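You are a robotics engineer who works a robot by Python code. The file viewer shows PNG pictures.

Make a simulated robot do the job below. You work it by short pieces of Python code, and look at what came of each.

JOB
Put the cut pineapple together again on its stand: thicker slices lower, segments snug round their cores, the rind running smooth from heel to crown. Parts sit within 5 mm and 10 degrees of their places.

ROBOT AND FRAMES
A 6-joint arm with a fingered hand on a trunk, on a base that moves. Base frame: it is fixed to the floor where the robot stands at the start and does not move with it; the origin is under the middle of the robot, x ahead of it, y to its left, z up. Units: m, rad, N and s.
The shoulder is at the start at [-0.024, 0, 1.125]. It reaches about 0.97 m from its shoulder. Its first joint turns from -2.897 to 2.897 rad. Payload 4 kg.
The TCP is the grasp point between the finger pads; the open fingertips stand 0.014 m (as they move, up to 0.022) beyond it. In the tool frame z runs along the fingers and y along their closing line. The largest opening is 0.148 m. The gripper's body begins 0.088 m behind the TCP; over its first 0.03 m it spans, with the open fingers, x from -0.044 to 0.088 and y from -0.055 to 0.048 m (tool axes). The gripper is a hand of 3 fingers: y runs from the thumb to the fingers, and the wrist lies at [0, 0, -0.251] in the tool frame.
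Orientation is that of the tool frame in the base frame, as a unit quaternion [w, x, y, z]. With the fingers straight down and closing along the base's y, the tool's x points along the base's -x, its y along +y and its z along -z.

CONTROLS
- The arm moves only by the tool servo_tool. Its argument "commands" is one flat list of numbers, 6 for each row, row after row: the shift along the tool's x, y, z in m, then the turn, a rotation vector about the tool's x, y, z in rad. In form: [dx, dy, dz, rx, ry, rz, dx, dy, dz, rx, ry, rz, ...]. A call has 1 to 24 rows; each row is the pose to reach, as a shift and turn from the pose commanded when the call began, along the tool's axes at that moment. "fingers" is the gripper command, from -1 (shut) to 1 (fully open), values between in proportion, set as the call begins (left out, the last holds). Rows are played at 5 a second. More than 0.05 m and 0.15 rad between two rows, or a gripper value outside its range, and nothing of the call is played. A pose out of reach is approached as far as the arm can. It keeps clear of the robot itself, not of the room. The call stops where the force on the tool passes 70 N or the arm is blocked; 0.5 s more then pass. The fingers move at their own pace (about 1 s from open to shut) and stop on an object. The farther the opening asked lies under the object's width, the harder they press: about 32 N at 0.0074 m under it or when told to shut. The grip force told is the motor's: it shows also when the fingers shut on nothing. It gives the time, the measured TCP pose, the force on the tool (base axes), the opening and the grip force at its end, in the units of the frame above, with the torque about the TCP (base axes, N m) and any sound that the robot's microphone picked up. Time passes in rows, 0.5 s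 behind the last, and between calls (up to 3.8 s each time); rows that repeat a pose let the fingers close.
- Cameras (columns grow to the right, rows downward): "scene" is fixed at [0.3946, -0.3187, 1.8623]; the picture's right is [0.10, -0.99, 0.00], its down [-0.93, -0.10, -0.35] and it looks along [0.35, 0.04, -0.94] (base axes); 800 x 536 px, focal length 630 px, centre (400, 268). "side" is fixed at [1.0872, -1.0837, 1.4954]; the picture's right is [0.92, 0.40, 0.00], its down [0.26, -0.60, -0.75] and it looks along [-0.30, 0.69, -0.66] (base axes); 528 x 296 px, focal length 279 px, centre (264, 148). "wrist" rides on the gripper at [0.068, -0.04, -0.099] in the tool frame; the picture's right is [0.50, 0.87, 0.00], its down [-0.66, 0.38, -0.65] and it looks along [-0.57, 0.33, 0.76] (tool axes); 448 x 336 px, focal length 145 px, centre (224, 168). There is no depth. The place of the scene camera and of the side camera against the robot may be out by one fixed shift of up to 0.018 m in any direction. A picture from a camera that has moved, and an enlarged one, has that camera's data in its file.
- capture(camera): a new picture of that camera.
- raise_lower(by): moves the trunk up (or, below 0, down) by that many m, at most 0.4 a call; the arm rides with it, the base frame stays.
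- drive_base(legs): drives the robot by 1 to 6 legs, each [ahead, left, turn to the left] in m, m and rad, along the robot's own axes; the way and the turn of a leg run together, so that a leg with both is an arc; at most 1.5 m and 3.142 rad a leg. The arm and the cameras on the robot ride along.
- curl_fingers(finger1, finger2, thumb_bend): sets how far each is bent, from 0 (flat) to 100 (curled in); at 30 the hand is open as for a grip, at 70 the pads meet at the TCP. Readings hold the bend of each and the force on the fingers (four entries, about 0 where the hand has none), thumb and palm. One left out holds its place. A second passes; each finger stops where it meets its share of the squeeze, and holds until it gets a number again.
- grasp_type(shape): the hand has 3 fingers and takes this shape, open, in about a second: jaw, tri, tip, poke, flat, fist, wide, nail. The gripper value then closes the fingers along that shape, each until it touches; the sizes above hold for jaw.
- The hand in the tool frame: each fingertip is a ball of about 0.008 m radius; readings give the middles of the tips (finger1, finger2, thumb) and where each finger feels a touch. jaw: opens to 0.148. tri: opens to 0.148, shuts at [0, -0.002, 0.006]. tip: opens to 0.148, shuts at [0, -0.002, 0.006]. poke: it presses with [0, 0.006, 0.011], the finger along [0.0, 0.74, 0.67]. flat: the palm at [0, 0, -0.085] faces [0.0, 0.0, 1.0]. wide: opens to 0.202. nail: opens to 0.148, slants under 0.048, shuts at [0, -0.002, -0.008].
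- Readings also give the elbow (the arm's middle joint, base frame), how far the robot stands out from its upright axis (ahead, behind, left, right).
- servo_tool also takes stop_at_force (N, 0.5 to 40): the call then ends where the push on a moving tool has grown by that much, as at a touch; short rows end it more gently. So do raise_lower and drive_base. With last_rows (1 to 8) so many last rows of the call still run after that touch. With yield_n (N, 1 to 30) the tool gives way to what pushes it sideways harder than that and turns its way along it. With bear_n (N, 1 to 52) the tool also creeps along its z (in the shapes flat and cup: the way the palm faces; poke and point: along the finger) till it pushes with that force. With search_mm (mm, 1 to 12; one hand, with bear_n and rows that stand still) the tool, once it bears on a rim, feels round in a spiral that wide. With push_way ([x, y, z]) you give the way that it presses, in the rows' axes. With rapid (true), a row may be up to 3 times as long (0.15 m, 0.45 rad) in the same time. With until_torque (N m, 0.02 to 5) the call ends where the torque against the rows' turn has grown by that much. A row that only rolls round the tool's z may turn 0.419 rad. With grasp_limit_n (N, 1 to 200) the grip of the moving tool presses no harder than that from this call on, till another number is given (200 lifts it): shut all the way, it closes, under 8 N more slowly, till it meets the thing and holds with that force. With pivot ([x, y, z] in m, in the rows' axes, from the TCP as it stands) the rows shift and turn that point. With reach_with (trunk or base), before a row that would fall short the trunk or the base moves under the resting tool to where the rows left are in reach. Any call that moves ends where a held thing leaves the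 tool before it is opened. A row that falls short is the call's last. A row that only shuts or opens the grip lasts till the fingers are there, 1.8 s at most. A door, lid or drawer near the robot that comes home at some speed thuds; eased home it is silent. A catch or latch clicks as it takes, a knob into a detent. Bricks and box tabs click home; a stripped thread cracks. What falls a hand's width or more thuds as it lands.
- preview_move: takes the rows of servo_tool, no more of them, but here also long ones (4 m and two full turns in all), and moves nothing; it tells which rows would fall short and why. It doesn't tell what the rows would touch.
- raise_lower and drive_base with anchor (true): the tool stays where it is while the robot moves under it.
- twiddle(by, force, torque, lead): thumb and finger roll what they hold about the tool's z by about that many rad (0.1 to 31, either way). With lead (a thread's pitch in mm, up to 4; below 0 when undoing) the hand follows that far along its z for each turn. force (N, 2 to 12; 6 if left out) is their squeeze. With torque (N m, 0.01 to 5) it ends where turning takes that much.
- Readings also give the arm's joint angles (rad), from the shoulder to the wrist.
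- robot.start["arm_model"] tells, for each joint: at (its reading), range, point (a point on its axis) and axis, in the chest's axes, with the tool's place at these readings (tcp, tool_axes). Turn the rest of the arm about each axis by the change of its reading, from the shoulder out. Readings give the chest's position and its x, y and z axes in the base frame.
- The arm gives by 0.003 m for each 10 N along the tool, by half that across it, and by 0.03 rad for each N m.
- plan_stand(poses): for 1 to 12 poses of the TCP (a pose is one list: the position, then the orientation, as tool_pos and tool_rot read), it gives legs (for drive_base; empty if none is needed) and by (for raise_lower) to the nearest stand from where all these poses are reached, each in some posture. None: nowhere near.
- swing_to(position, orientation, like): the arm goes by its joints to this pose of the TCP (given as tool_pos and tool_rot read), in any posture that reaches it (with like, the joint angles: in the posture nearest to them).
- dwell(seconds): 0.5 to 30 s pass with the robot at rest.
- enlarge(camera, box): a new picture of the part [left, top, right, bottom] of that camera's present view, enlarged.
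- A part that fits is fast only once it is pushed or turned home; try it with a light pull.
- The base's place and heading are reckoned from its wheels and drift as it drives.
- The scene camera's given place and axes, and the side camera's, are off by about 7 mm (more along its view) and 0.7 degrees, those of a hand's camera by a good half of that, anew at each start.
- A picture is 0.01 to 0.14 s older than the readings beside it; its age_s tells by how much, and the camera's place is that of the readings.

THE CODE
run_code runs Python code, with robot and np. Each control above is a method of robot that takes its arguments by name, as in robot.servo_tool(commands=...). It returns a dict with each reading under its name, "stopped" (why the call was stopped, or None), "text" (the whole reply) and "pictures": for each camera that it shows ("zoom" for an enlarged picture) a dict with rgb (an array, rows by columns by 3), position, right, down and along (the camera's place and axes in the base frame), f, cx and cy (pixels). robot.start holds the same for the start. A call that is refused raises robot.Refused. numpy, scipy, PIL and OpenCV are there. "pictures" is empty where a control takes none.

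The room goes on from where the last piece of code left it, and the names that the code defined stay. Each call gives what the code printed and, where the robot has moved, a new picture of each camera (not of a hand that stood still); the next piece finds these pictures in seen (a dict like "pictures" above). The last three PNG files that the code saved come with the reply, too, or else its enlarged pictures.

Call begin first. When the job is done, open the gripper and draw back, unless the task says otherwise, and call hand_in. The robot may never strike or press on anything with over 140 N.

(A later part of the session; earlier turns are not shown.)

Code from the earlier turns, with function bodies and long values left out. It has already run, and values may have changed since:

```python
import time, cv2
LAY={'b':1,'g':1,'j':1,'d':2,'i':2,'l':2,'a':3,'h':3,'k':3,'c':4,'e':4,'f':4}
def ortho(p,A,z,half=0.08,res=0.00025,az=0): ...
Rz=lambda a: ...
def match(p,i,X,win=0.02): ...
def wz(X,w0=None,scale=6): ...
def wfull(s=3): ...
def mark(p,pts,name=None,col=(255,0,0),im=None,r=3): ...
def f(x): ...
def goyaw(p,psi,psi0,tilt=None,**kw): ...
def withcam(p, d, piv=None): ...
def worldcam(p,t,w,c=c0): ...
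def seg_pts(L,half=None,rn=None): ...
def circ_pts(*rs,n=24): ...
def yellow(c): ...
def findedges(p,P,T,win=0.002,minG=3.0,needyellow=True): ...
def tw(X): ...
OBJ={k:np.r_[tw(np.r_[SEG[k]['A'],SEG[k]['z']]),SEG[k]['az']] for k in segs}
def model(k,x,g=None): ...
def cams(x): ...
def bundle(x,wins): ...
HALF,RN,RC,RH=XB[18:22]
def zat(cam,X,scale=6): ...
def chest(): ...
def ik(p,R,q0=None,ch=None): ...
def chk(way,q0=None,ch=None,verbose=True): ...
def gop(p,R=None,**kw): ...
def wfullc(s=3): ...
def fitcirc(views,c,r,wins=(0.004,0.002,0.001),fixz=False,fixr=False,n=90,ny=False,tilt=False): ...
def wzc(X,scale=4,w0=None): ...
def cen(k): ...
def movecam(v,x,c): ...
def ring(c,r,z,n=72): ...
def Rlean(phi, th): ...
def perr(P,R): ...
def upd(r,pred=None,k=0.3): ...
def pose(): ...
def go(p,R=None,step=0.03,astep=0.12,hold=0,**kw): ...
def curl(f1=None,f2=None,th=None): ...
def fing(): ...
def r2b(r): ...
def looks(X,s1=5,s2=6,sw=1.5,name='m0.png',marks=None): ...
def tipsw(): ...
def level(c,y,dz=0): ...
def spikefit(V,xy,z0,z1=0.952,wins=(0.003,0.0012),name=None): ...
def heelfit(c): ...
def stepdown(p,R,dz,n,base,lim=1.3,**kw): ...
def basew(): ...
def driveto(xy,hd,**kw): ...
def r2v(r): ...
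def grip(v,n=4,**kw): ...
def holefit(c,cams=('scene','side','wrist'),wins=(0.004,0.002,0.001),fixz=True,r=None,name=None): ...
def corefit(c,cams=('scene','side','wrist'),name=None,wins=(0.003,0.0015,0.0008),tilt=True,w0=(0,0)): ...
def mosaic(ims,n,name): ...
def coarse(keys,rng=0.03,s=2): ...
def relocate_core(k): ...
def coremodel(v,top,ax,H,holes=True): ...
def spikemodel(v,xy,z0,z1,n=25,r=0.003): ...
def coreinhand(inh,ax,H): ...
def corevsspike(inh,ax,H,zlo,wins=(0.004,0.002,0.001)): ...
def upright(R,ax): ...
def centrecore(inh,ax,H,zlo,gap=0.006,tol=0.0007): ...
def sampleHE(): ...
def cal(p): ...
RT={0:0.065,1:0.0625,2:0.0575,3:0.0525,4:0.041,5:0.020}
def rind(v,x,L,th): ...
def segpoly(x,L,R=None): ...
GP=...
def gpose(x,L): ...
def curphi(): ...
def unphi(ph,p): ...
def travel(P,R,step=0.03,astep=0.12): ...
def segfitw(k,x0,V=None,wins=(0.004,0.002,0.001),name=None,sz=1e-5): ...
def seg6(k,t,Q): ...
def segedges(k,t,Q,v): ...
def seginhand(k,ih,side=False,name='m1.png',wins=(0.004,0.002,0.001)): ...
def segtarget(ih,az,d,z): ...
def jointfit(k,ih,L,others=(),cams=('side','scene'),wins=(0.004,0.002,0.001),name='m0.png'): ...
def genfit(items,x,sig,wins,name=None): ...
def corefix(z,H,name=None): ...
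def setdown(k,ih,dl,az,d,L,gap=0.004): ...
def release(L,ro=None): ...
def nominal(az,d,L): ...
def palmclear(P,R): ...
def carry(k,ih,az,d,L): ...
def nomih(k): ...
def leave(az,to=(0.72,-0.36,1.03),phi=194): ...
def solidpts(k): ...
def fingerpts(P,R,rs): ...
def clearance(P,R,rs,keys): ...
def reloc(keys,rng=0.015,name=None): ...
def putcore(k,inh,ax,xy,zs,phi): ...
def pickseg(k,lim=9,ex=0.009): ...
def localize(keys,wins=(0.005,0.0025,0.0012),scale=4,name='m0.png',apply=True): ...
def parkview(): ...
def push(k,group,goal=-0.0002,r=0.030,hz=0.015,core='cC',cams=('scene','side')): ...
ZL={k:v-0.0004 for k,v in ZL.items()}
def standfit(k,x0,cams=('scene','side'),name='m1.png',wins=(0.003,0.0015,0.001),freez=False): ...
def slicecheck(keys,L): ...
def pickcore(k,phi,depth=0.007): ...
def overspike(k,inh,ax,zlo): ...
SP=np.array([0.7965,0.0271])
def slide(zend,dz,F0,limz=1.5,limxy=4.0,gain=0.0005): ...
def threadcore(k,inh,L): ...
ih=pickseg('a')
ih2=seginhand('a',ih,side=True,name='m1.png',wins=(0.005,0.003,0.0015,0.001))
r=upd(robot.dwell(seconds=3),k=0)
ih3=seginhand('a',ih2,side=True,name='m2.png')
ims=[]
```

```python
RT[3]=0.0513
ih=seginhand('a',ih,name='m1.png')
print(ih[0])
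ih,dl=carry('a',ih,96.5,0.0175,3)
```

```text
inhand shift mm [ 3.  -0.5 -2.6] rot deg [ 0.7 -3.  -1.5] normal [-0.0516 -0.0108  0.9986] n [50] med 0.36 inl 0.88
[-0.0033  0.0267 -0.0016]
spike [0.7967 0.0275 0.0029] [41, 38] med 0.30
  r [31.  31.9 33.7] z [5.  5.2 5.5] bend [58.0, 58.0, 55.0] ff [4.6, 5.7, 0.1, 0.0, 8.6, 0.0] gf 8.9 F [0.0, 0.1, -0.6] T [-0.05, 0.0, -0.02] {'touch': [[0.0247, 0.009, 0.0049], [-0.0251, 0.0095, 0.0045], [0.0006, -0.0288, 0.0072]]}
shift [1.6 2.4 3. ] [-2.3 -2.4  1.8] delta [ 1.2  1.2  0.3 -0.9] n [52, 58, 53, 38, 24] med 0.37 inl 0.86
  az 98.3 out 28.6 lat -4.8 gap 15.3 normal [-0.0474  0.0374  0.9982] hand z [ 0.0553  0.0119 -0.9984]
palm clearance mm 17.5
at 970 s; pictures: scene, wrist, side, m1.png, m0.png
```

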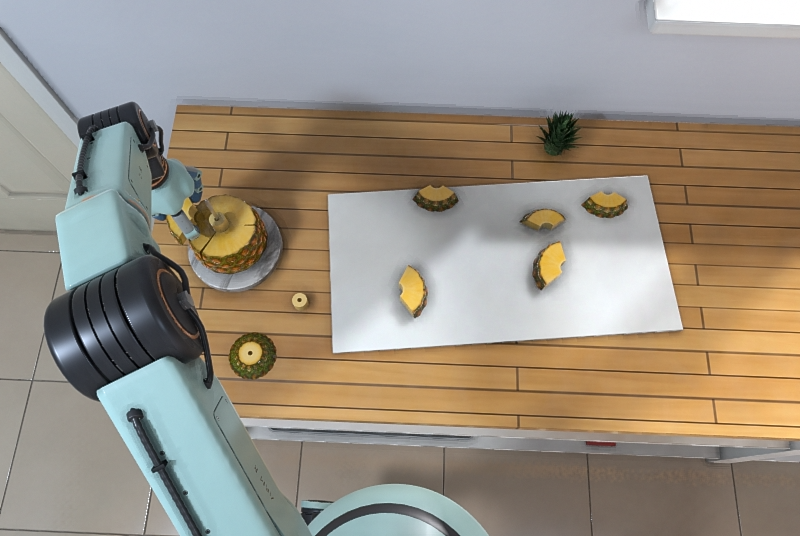

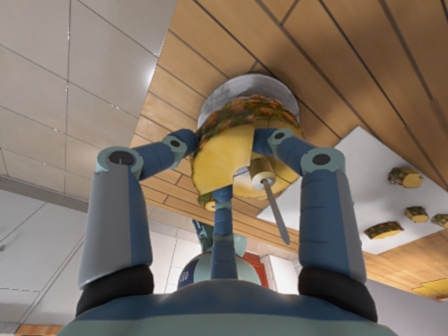

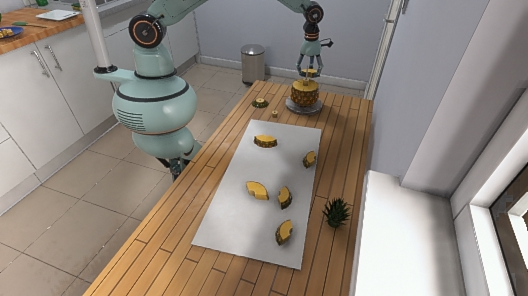

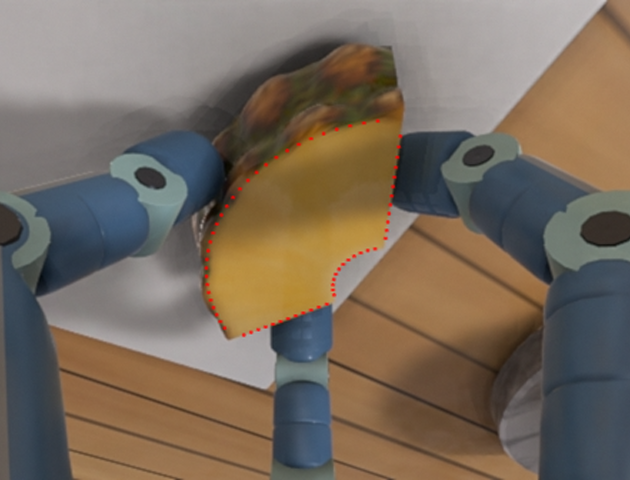

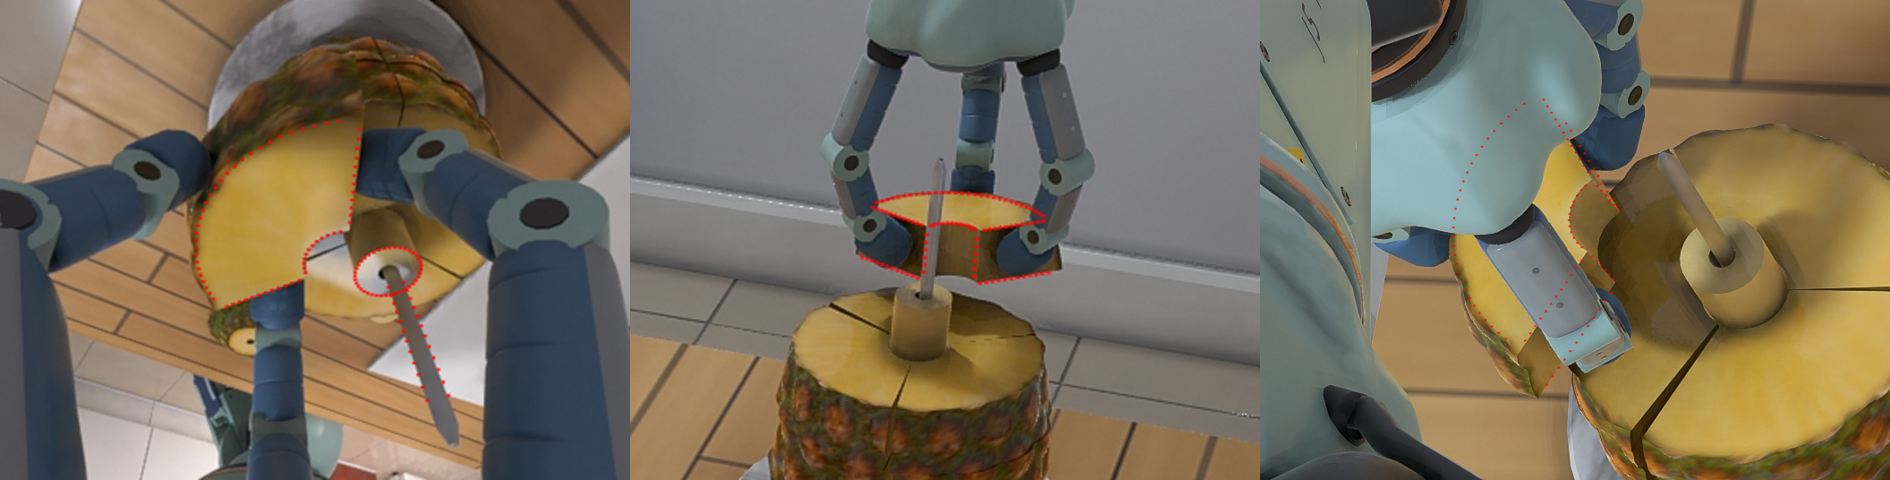

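```python
ih,dl=setdown('a',ih,dl,96.5,0.0175,3)
```

```text
shift [ 0.1 -0.1  0.1] [ 0.2  0.2 -0.2] delta [ 0.9  0.9  0.3 -0.7] n [52, 59, 50, 37, 24] med 0.31 inl 0.90
  az 96.3 out 17.7 lat 0.6 gap 3.6 normal [0.0049 0.0026 1.    ] hand z [ 0.0078  0.0425 -0.9991]
F0 [-0.03  0.02 -0.82] ff [4.6, 5.7, 0.0, 0.1, 8.5, 0.1]
1 [ 0.   0.1 -0.1]; 2 [ 0.3 -0.1  0.4]; 3 [0.2 0.2 1.4];
at 978 s; pictures: scene, wrist, side, m0.png
```

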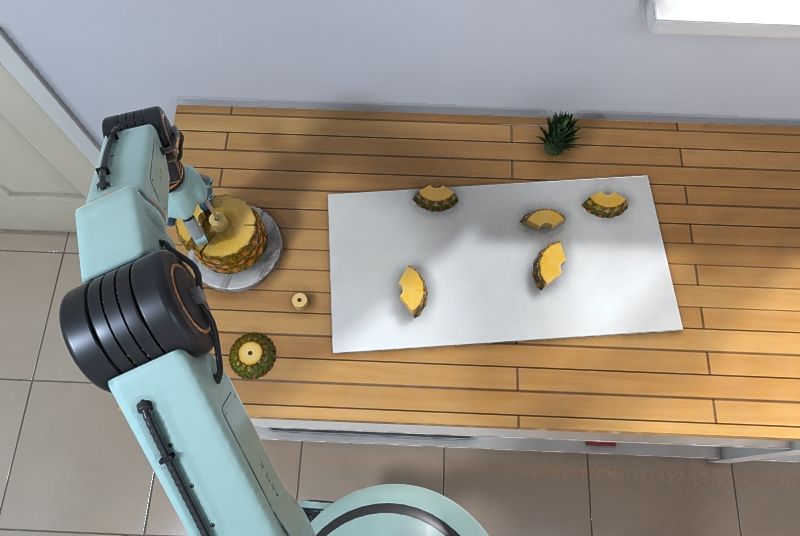

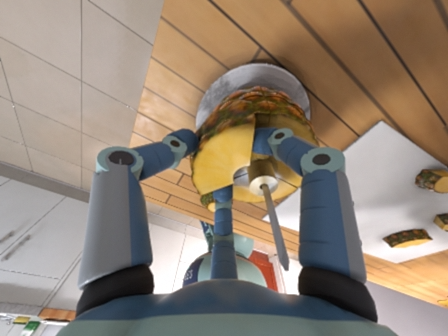

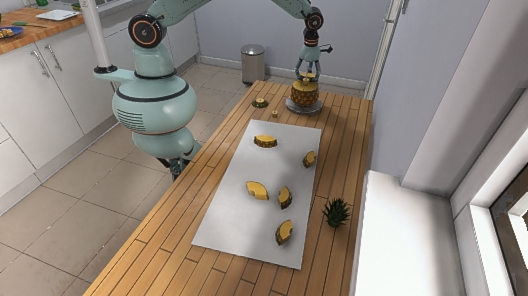

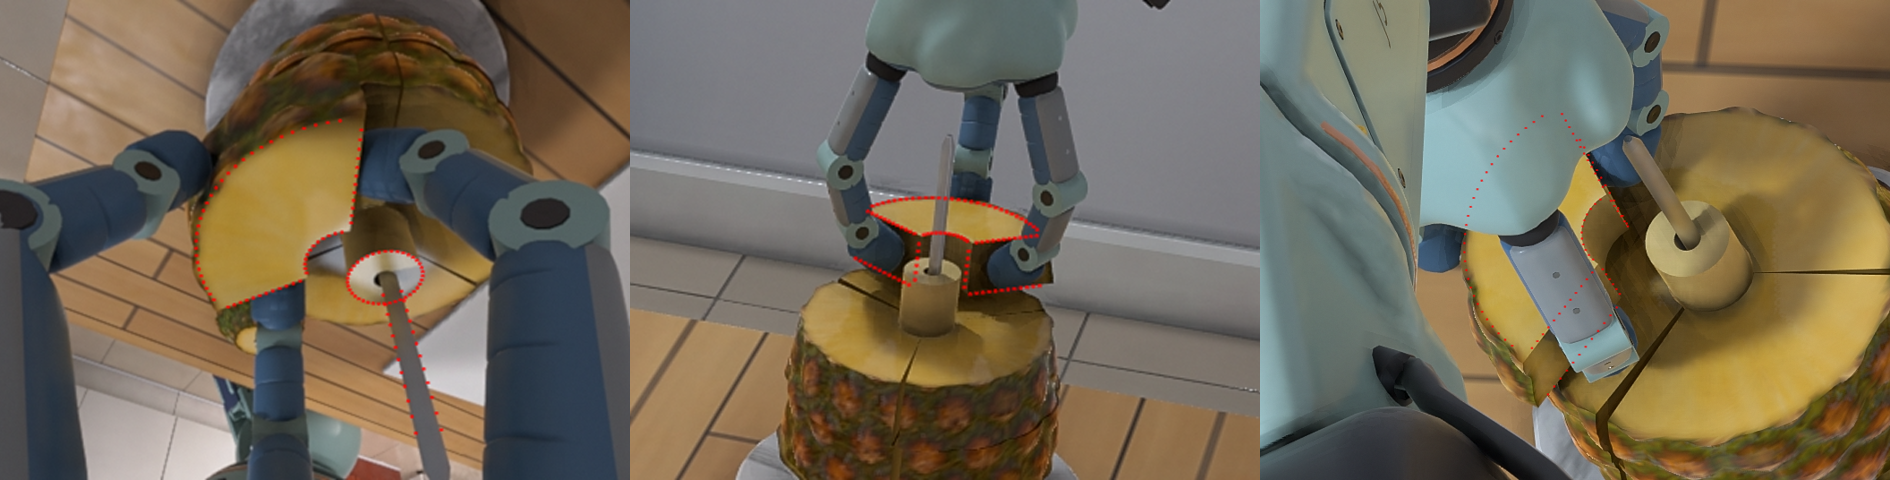

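```python
release(3);leave(97)
x=standfit('a',nominal(96.5,0.0175,3),name='m0.png')
assert abs(np.linalg.norm(x[:2]-SP)-0.0175)<0.003
GP[3]['a']=0.0267;GP[3]['r']=0.033
ih=pickseg('k')
```

```text
r [37.5 37.  37.3] z [4.8 5.3 3.9] bend [54.0, 54.0, 54.0] ff [0.1, 0.0, 0.1, 0.1, 0.2, 0.0] gf 0.1 F [0.1, -0.1, 0.7] T [0.02, 0.0, 0.01] {}
  r [38.3 37.  38.4] z [5.4 5.3 5.7] bend [54.0, 54.0, 53.0] ff [0.1, 0.0, 0.0, 0.0, 0.0, 0.1] gf 0.0 F [-0.4, -0.3, -0.5] T [-0.01, 0.03, -0.03] {}
a az 96.5 out 17.2 lat 0.7 dz -0.0 n [36, 36] med 0.18 inl 0.97
  r [41.4 41.9 42. ] z [6.3 5.3 5.7] bend [52.0, 52.0, 51.0] ff [0.0, 0.1, 0.0, 0.0, 0.0, 0.1] gf 0.2 F [0.1, -0.1, 0.9] T [0.02, -0.02, -0.01] {}
k [  0.7381  -0.2771   0.7932 -78.0541] moved [-1.1 -1.4 -0.   0.3] n [36] med 0.14 inl 0.97
k [  0.7396  -0.2783   0.7932 -78.0327] moved [ 1.4 -1.1 -0.   0. ] n [30] med 0.13 inl 0.93
  r [37.4 36.4 36.3] z [6.3 6.  6.5] bend [54.0, 54.0, 54.0] ff [0.1, 0.1, 0.1, 0.0, 0.0, 0.1] gf 0.1 F [0.4, 0.9, 0.1] T [-0.02, -0.01, 0.0] {}
  r [31.3 30.5 33.8] z [4.7 5.2 4.8] bend [58.0, 58.0, 56.0] ff [5.8, 5.6, 0.0, 0.0, 7.3, 0.0] gf 9.7 F [-0.6, 0.4, -0.1] T [0.01, -0.03, -0.01] {'touch': [[0.0236, 0.0114, 0.0044], [-0.0241, 0.0101, 0.0048], [0.0004, -0.0269, 0.0063]]}
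  r [30.4 30.5 33.8] z [5.1 5.2 4.8] bend [58.0, 58.0, 56.0] ff [6.3, 5.3, 0.0, 0.0, 7.7, 0.0] gf 9.0 F [0.2, 0.2, -0.6] T [0.0, -0.01, 0.03] {'touch': [[0.024, 0.0094, 0.0054], [-0.024, 0.0102, 0.0053], [0.0, -0.0283, 0.0071]]}
[0.07, -0.02, -0.69]
inhand shift mm [ 2.2  0.8 -3.9] rot deg [ 2.5 -2.5 -2.1] normal [-0.0438 -0.0423  0.9981] n [55] med 0.24 inl 0.91
at 1003 s; pictures: scene, wrist, side, m0.png, m2.png, m1.png
```

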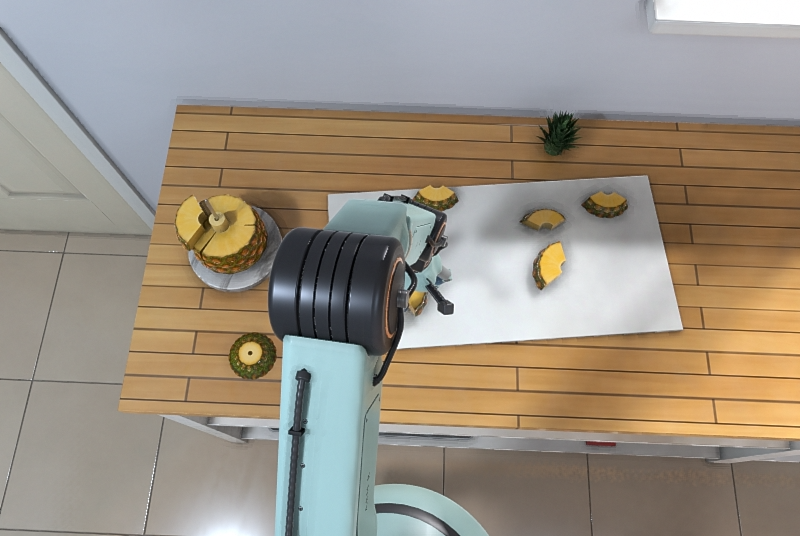

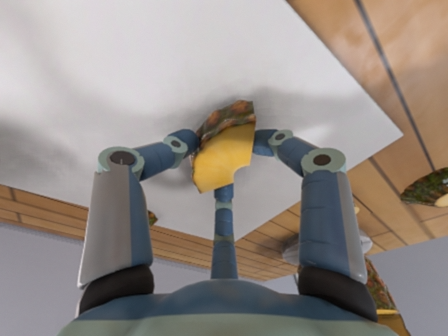

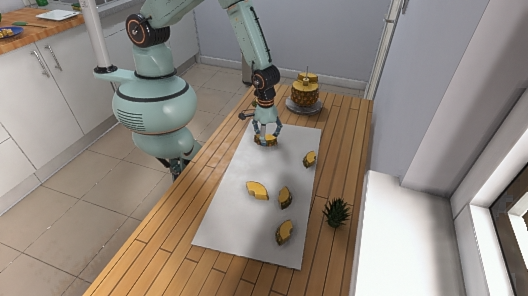

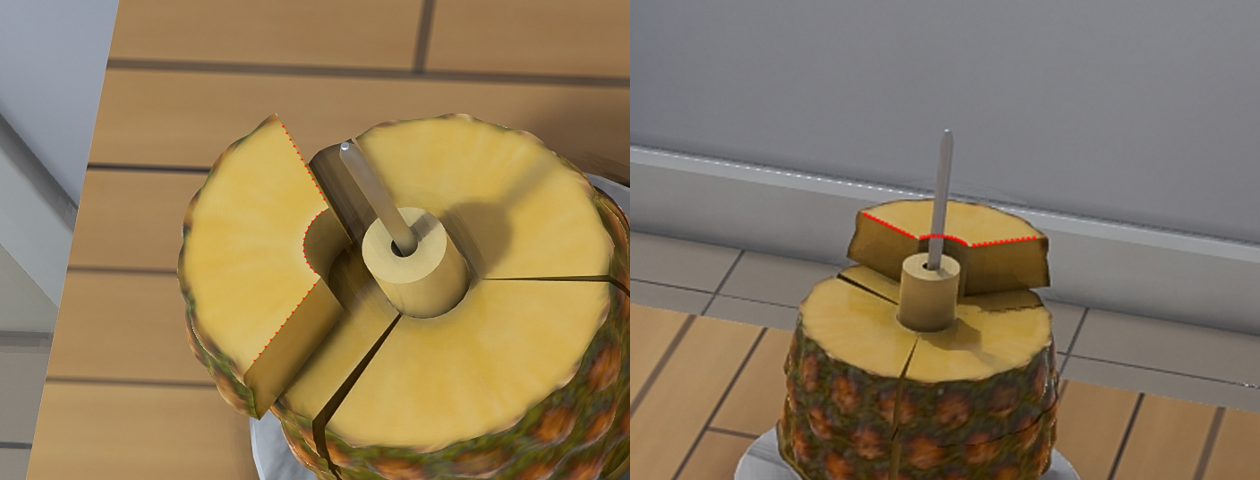

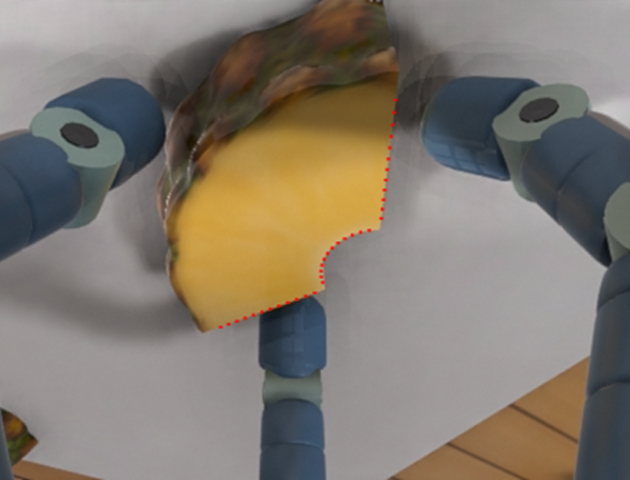

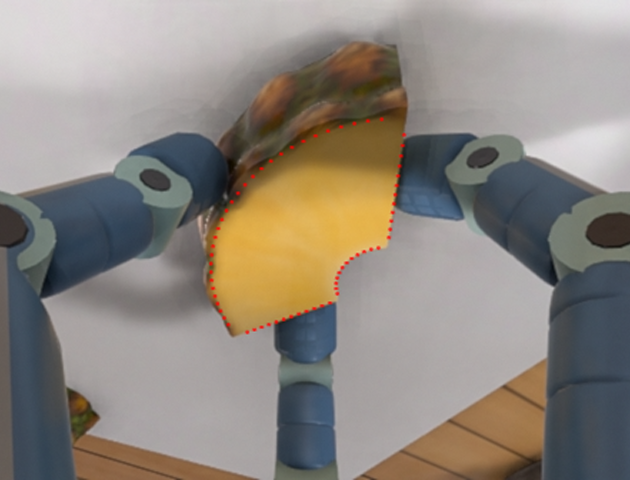

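```python
ih,dl=carry('k',ih,336.5,0.018,3)
P,R=segtarget(ih,336.5,0.018,ZL[3]);print(clearance(P,R,[0.0365]*3,['a']))
```

```text
spike [0.7965 0.0273 0.003 ] [50, 50] med 0.22
  r [31.9 30.  33.8] z [5.  6.3 4.8] bend [58.0, 58.0, 55.0] ff [5.0, 5.5, 0.0, 0.0, 8.5, 0.0] gf 8.8 F [0.6, 0.1, -1.4] T [0.0, 0.06, -0.03] {'touch': [[0.0247, 0.0098, 0.0049], [-0.0237, 0.0092, 0.0059], [0.0011, -0.0279, 0.0063]]}
shift [ 1.8 -2.2  0.5] [ 0.8  0.8 -1.3] delta [-0.5  0.7 -0.7 -0.9] n [52, 43, 30, 38, 24] med 0.48 inl 0.90
  az 335.3 out 28.4 lat 0.8 gap 11.7 normal [ 0.0188 -0.0133  0.9997] hand z [-0.0028  0.0006 -1.    ]
palm clearance mm 19.3
[(54.5, 'a'), (-0.1, 'a'), (74.8, 'a')]
at 1016 s; pictures: scene, wrist, side, m0.png
```

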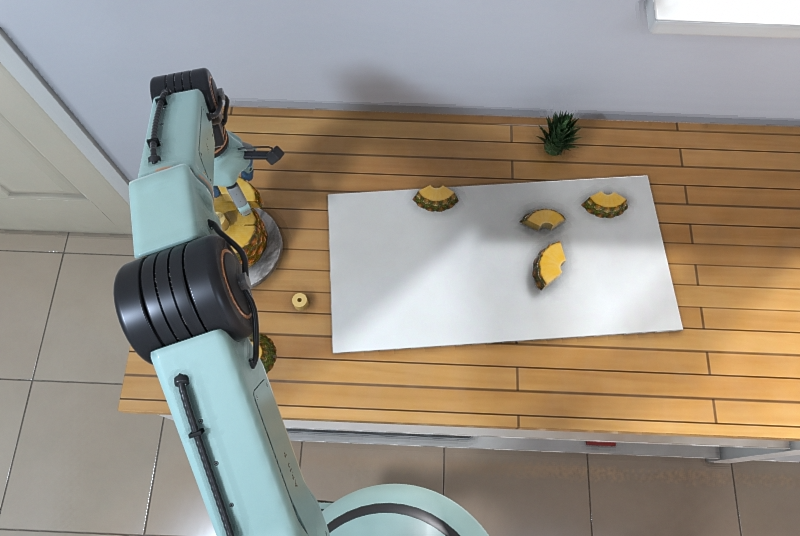

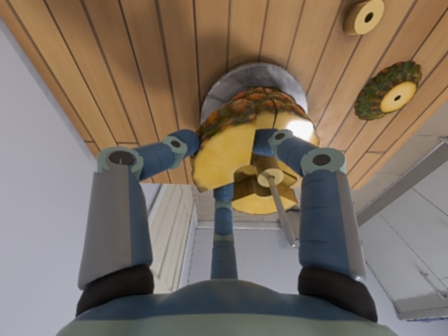

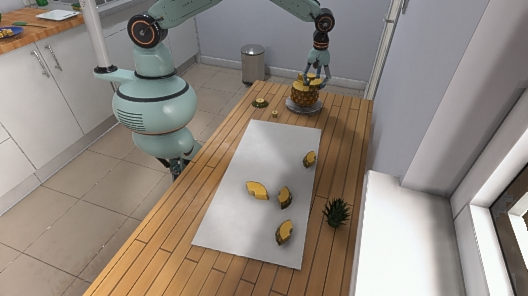

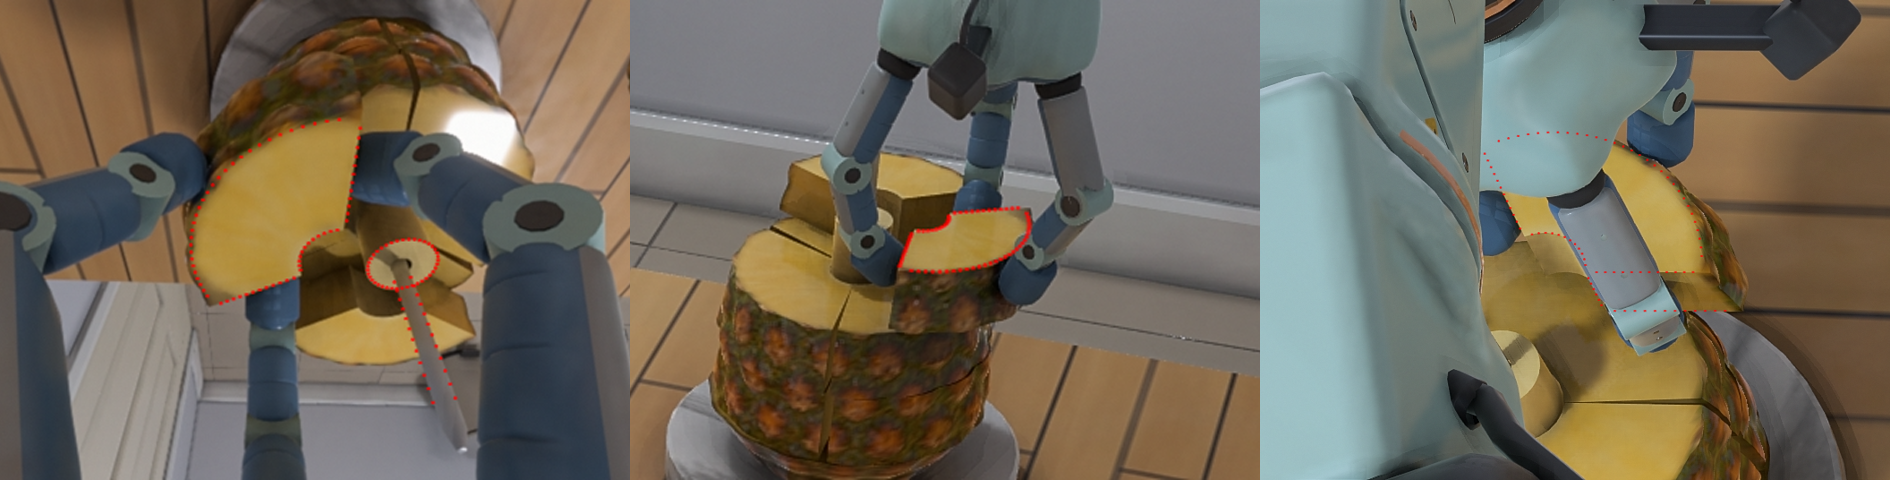

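```python
ih,dl=setdown('k',ih,dl,336.5,0.018,3)
```

```text
shift [0.3 0.6 0.1] [-0.8 -0.7 -0.4] delta [ 0.4  1.  -1.   0.1] n [53, 39, 27, 38, 24] med 0.44 inl 0.92
  az 336.3 out 18.7 lat 1.6 gap 4.0 normal [-0.014   0.0137  0.9998] hand z [ 0.0178 -0.0122 -0.9998]
shift [ 0.1 -0.   0.1] [-0.  -0.3 -0.1] delta [ 0.4  1.7 -0.8  0.1] n [53, 42, 27, 38, 24] med 0.48 inl 0.86
  az 336.3 out 18.0 lat 1.0 gap 4.2 normal [-0.01   -0.0004  0.9999] hand z [ 0.0078  0.0028 -1.    ]
F0 [ 0.07 -0.03 -0.84] ff [5.0, 5.4, 0.0, 0.1, 8.5, 0.1]
1 [-0.2  0.1  0.1]; 2 [-0.3 -0.1  0. ]; 3 [-0.   0.1  0.8];
at 1024 s; pictures: scene, wrist, side, m0.png
```

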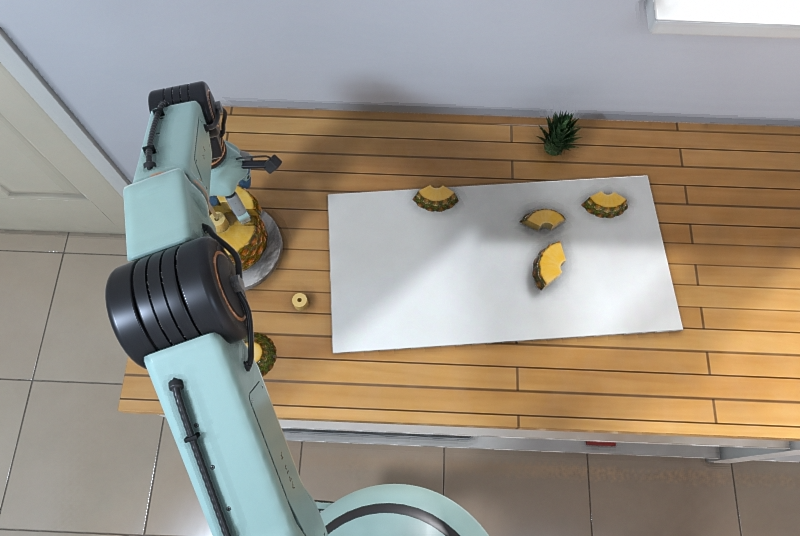

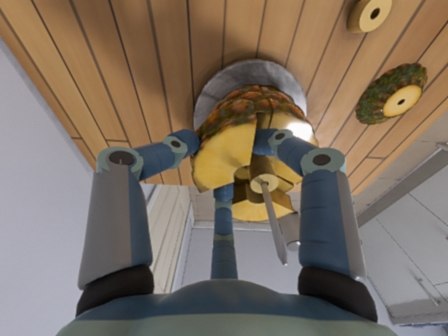

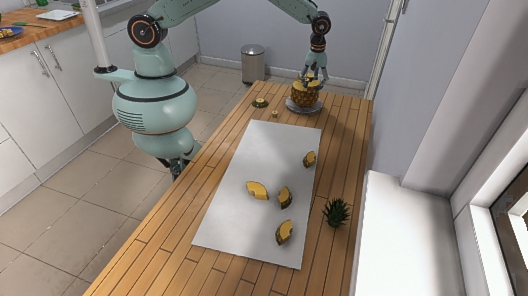

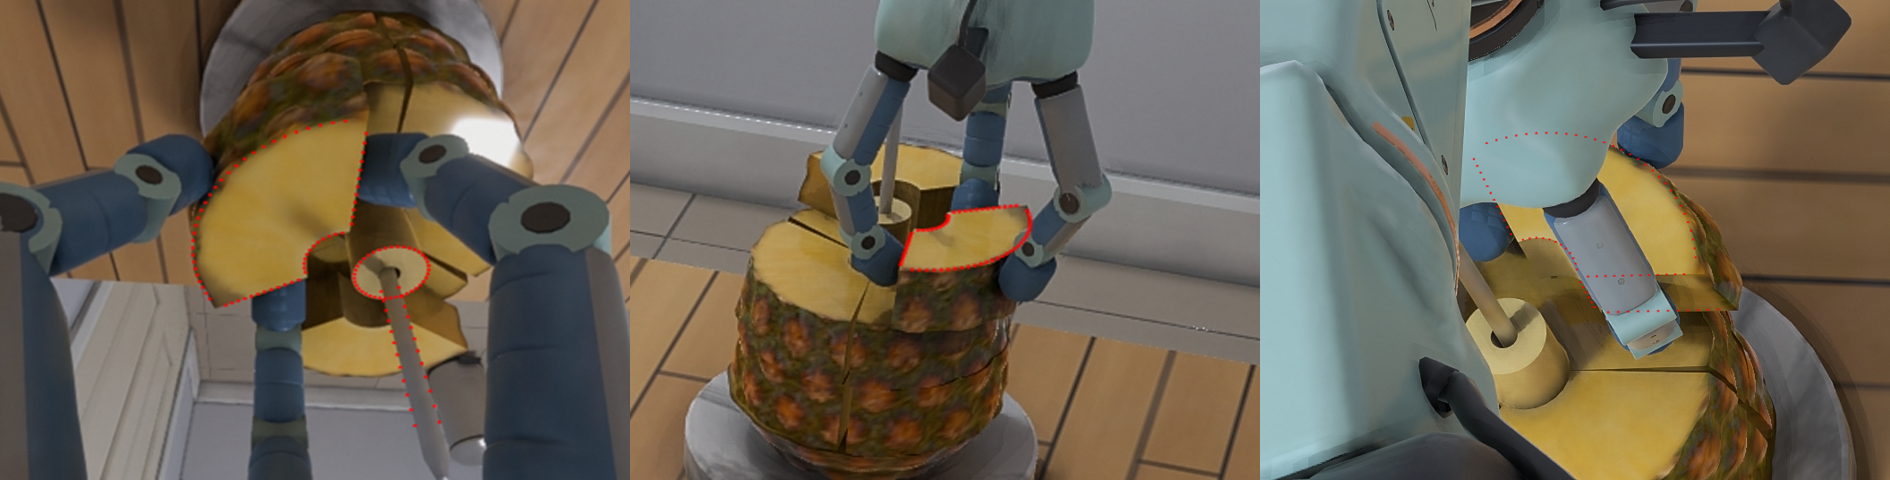

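```python
release(3,0.036);leave(337)
x=standfit('k',nominal(336.5,0.018,3),name='m0.png');standfit('a',OBJ['a'],name=None)
assert abs(np.linalg.norm(x[:2]-SP)-0.018)<0.003
ih=pickseg('h')
```

```text
r [33.6 33.3 35.8] z [5.  6.2 4.6] bend [56.0, 56.0, 54.0] ff [0.1, 0.1, 0.1, 0.1, 0.3, 0.0] gf 0.1 F [-0.4, 0.4, -0.3] T [-0.01, -0.05, -0.02] {}
  r [36.2 35.7 35.9] z [6.  6.4 5.9] bend [55.0, 55.0, 55.0] ff [0.0, 0.0, 0.1, 0.0, 0.0, 0.0] gf 0.0 F [0.2, 0.0, 0.4] T [0.01, 0.0, 0.0] {}
k az 336.6 out 16.2 lat -1.2 dz -0.0 n [36, 36] med 0.15 inl 0.97
a az 96.5 out 17.2 lat 0.7 dz -0.0 n [36, 36] med 0.16 inl 0.97
  r [42.2 41.4 41.8] z [6.  6.1 5.8] bend [52.0, 52.0, 52.0] ff [0.1, 0.1, 0.0, 0.1, 0.0, 0.0] gf 0.0 F [-0.2, -0.5, 0.0] T [-0.01, 0.0, -0.03] {}
h [ 0.8152 -0.5784  0.7936 75.4251] moved [ 1.1 -1.  -0.   0.1] n [36] med 0.08 inl 0.97
h [ 0.8148 -0.579   0.7936 75.4331] moved [-0.4 -0.5  0.   0. ] n [30] med 0.13 inl 1.00
  r [36.7 37.2 36.5] z [6.2 6.  5.7] bend [54.0, 54.0, 55.0] ff [0.0, 0.1, 0.0, 0.0, 0.0, 0.0] gf 0.0 F [0.4, 0.1, -0.1] T [0.01, -0.04, 0.03] {}
  r [31.4 31.7 31.6] z [4.6 4.8 5.9] bend [58.0, 57.0, 57.0] ff [6.2, 6.2, 0.0, 0.1, 7.6, 0.1] gf 9.2 F [-0.5, 0.0, -0.2] T [0.0, 0.01, -0.01] {'touch': [[0.0239, 0.0113, 0.0052], [-0.0242, 0.0118, 0.005], [-0.0012, -0.0269, 0.007]]}
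  r [31.4 31.8 31.6] z [4.6 4.1 5.9] bend [58.0, 57.0, 57.0] ff [6.5, 6.6, 0.0, 0.0, 8.4, 0.0] gf 9.0 F [-0.4, -0.2, -1.4] T [0.02, 0.01, -0.02] {'touch': [[0.0249, 0.0111, 0.0058], [-0.0249, 0.0102, 0.0052], [-0.0008, -0.028, 0.007]]}
[0.12, 0.08, -0.68]
inhand shift mm [-3.2 -0.1 -4.6] rot deg [ 0.9  5.  -3.1] normal [ 0.0868 -0.0174  0.9961] n [50] med 0.26 inl 0.96
at 1051 s; pictures: scene, wrist, side, m0.png, m2.png, m1.png
```

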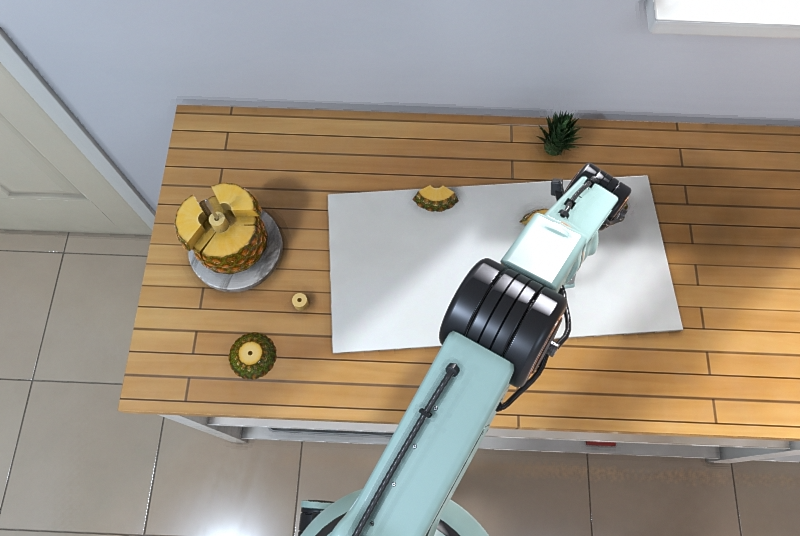

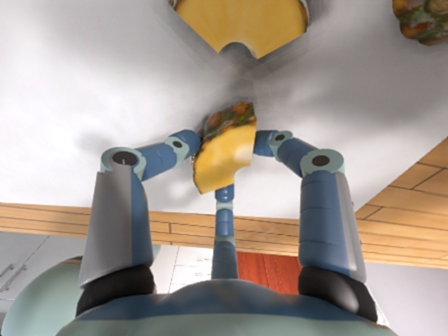

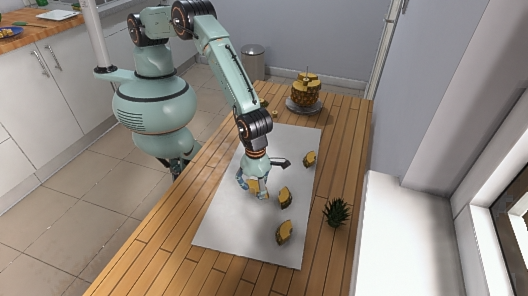

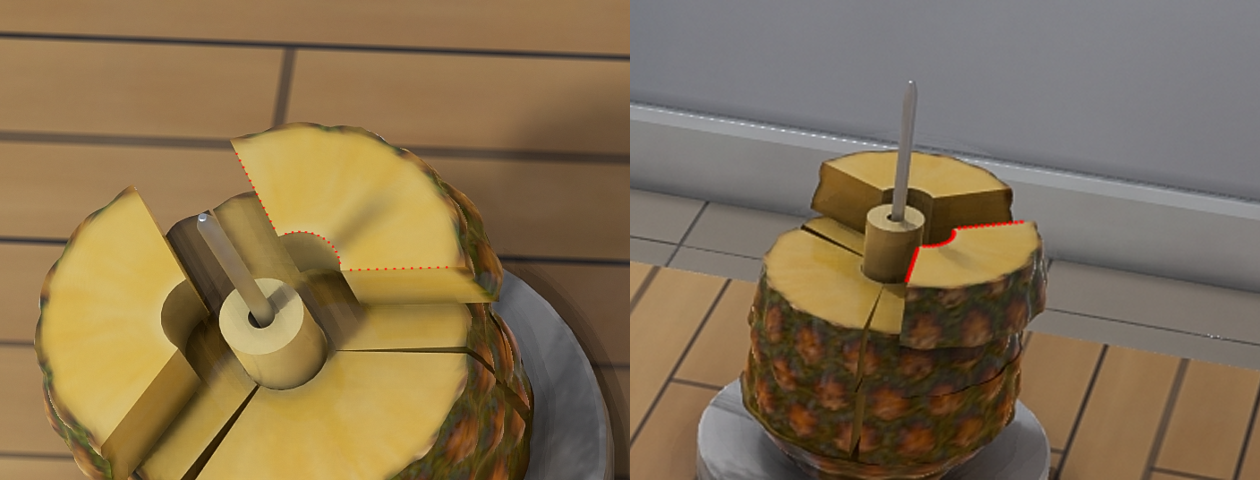

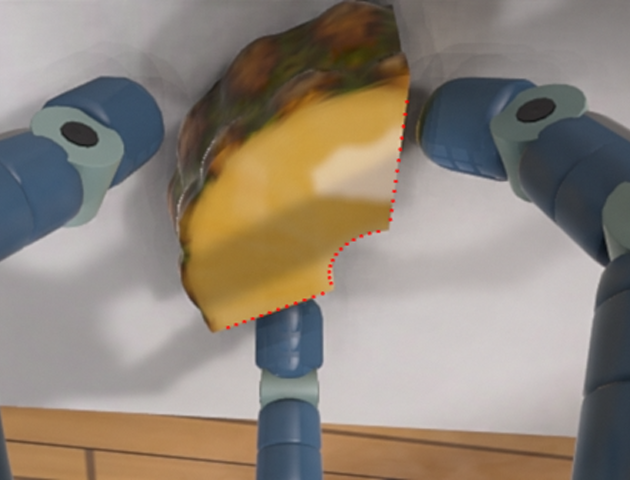

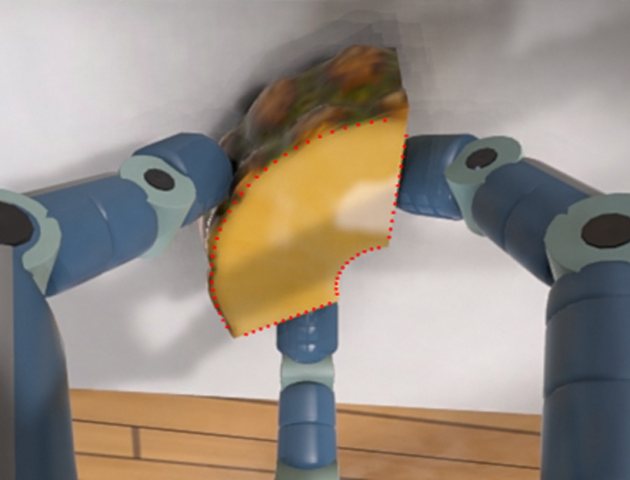

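```python
ih,dl=carry('h',ih,216.5,0.0195,3)
for az in(215.5,216.5):
    P,R=segtarget(ih,az,0.0195,ZL[3]);print(clearance(P,R,[0.036]*3,['a','k']))
```

```text
spike [0.7965 0.0272 0.003 ] [50, 50] med 0.18
  r [30.6 30.2 33.3] z [4.7 4.4 5.4] bend [58.0, 58.0, 56.0] ff [5.9, 6.8, 0.1, 0.0, 10.0, 0.0] gf 8.6 F [-0.5, 0.1, -0.9] T [-0.01, -0.03, -0.02] {'touch': [[0.025, 0.0086, 0.0063], [-0.0238, 0.0096, 0.0052], [-0.0006, -0.0279, 0.0069]]}
shift [-2.2 -1.7 -0.9] [ 0.4 -2.   0.3] delta [ 0.5  1.7 -0.7 -0.7] n [49, 63, 28, 38, 24] med 0.54 inl 0.88
  az 216.7 out 29.6 lat 0.0 gap 10.1 normal [-0.0304 -0.0056  0.9995] hand z [-0.0063 -0.0035 -1.    ]
palm clearance mm 19.2
[(1.0, 'a'), (1.1, 'k'), (74.7, 'a')]
[(1.7, 'a'), (0.4, 'k'), (74.9, 'k')]
at 1066 s; pictures: scene, wrist, side, m0.png
```

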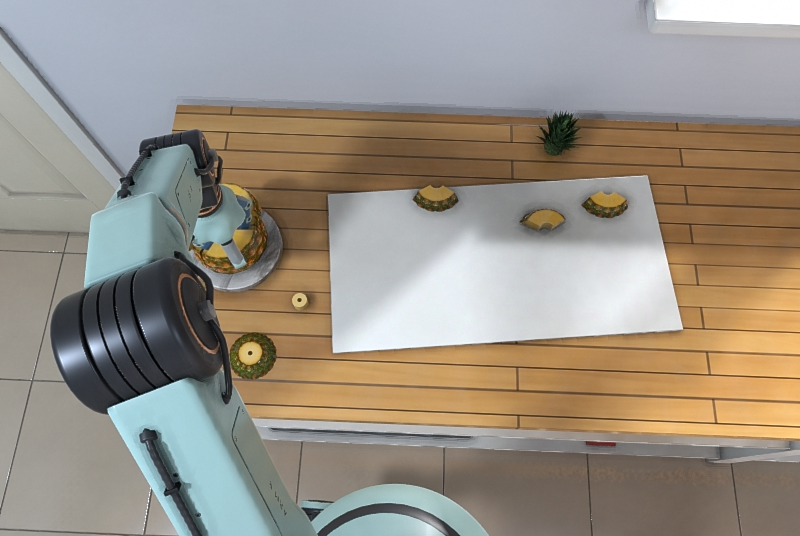

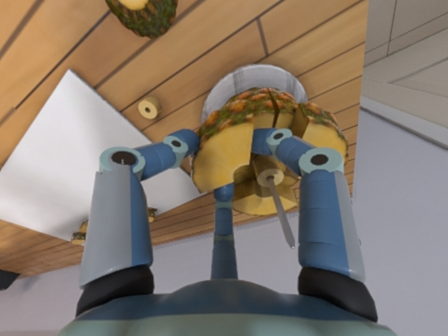

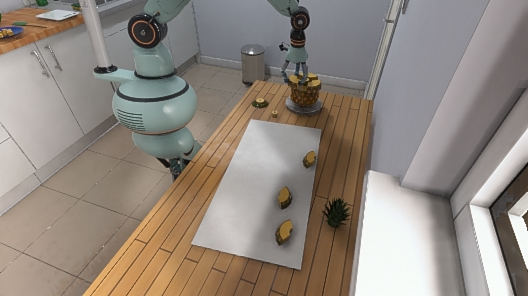

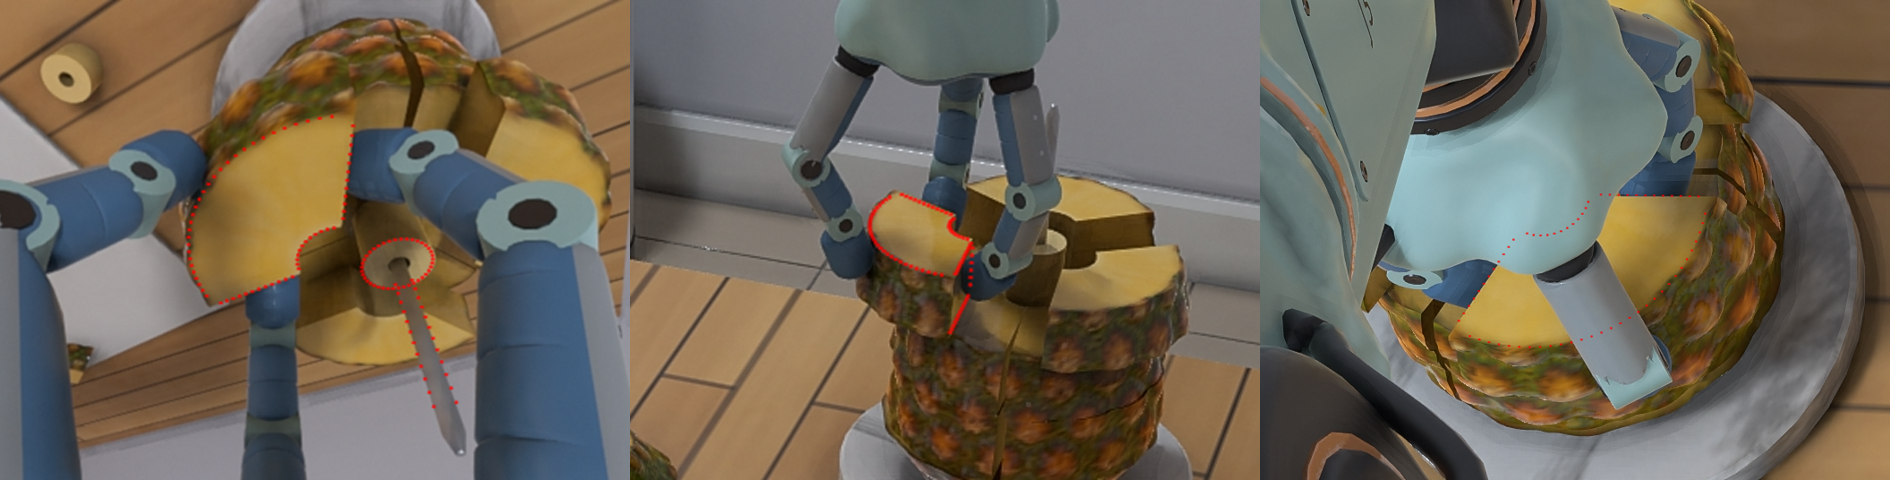

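```python
ih,dl=setdown('h',ih,dl,216,0.0195,3)
```

```text
shift [-0.2 -0.4  1. ] [-0.7  3.2 -0.1] delta [ 0.1  1.8 -0.3  0. ] n [49, 56, 29, 33, 23] med 0.51 inl 0.88
  az 216.1 out 19.9 lat -0.2 gap 5.7 normal [0.0507 0.0071 0.9987] hand z [-0.0314 -0.0042 -0.9995]
shift [-0.4  0.1  0.4] [ 0.4 -0.5 -0.3] delta [ 1.1  1.4 -0.8  0.1] n [49, 55, 28, 40, 24] med 0.50 inl 0.87
  az 215.8 out 19.3 lat 0.6 gap 4.2 normal [-0.0072 -0.0018  1.    ] hand z [ 0.017  -0.0019 -0.9999]
F0 [ 0.07  0.1  -0.7 ] ff [5.1, 6.8, 0.0, 0.0, 9.5, 0.0]
1 [-0.1 -0.1  0. ]; 2 [ 0.  -0.1  1. ];
at 1074 s; pictures: scene, wrist, side, m0.png
```

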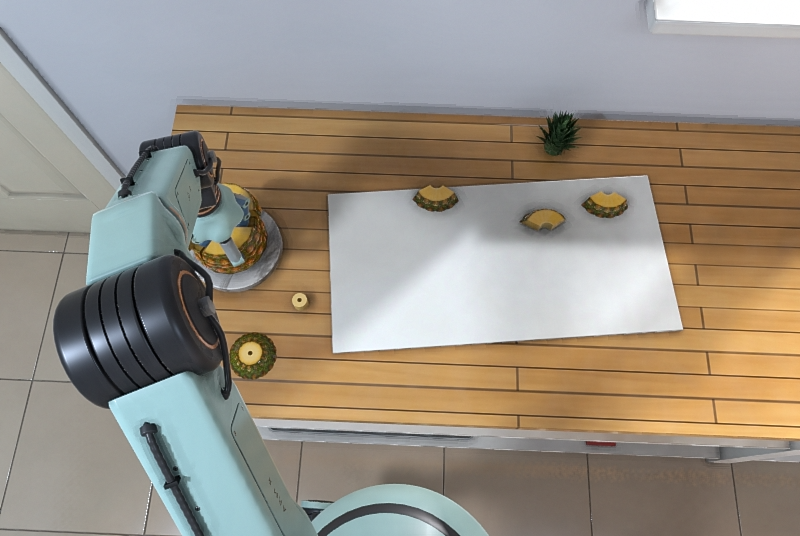

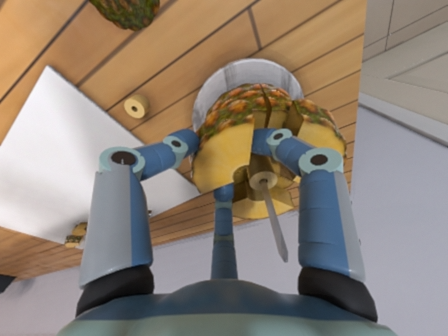

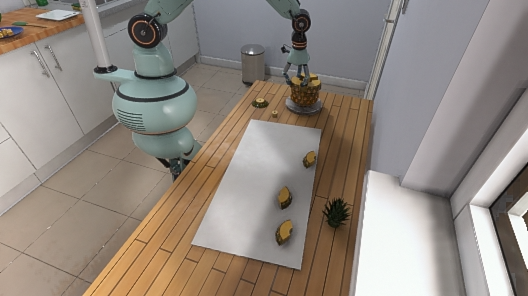

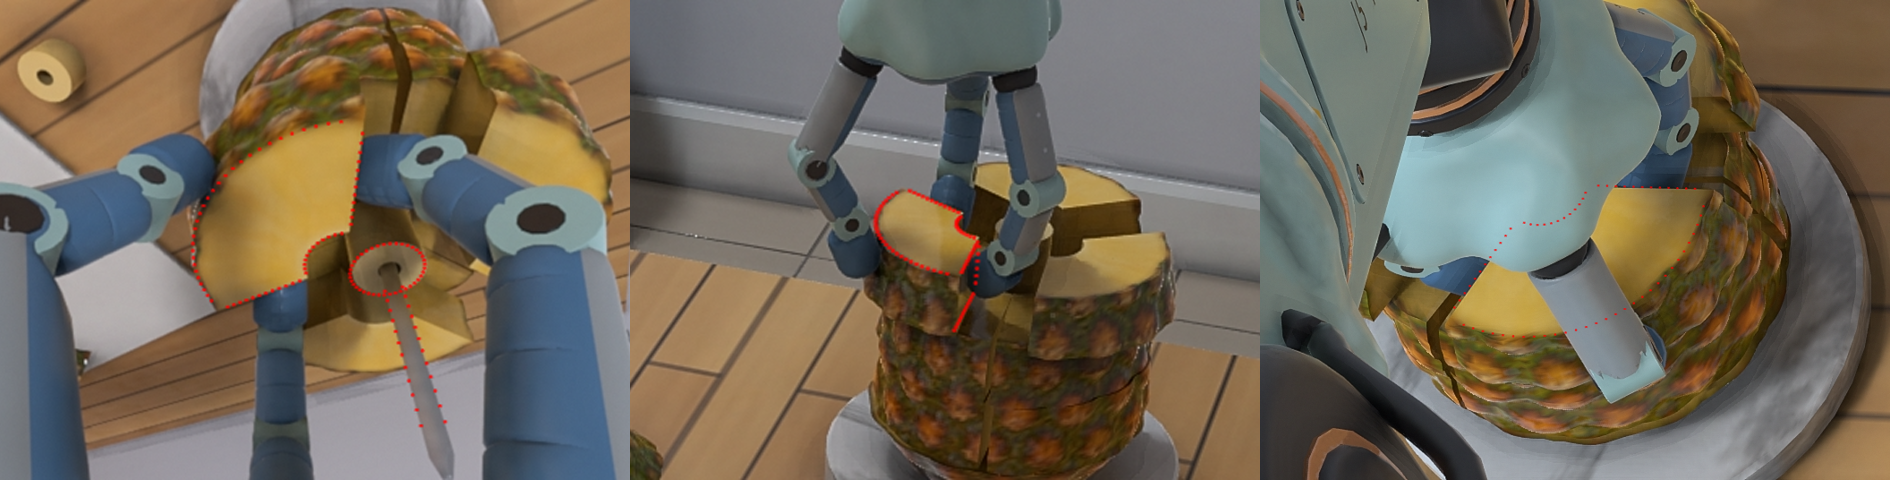

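```python
release(3,0.0358);leave(217,to=(0.70,-0.42,1.03),phi=217)
x=standfit('h',nominal(216,0.0195,3));CORE=corefix(ZL[3],0.026);slicecheck('ahk',3)
```

```text
r [33.1 34.2 35.5] z [6.4 5.5 6. ] bend [56.0, 56.0, 55.0] ff [0.0, 0.2, 0.0, 0.1, 0.3, 0.0] gf 0.0 F [-0.2, 0.1, 0.2] T [0.0, -0.02, -0.01] {}
  r [35.7 35.6 34.9] z [6.6 6.6 6.4] bend [55.0, 55.0, 56.0] ff [0.0, 0.1, 0.0, 0.0, 0.0, 0.0] gf 0.1 F [-1.3, 0.8, 0.2] T [-0.02, 0.02, 0.0] {}
h az 216.4 out 17.9 lat 0.0 dz -0.0 n [36, 36] med 0.28 inl 1.00
core off [-1.5 -0.1] n [76, 67] med 0.41 inl 0.82
a az 96.6 out 17.2 lat 0.7 dz -0.0 n [36, 36] med 0.16 inl 0.97
h az 216.4 out 18.0 lat 0.0 dz -0.0 n [36, 36] med 0.26 inl 0.99
k az 336.6 out 16.2 lat -1.2 dz -0.0 n [36, 36] med 0.15 inl 0.97
at 1083 s; pictures: scene, wrist, side, m1.png, m0.png
```

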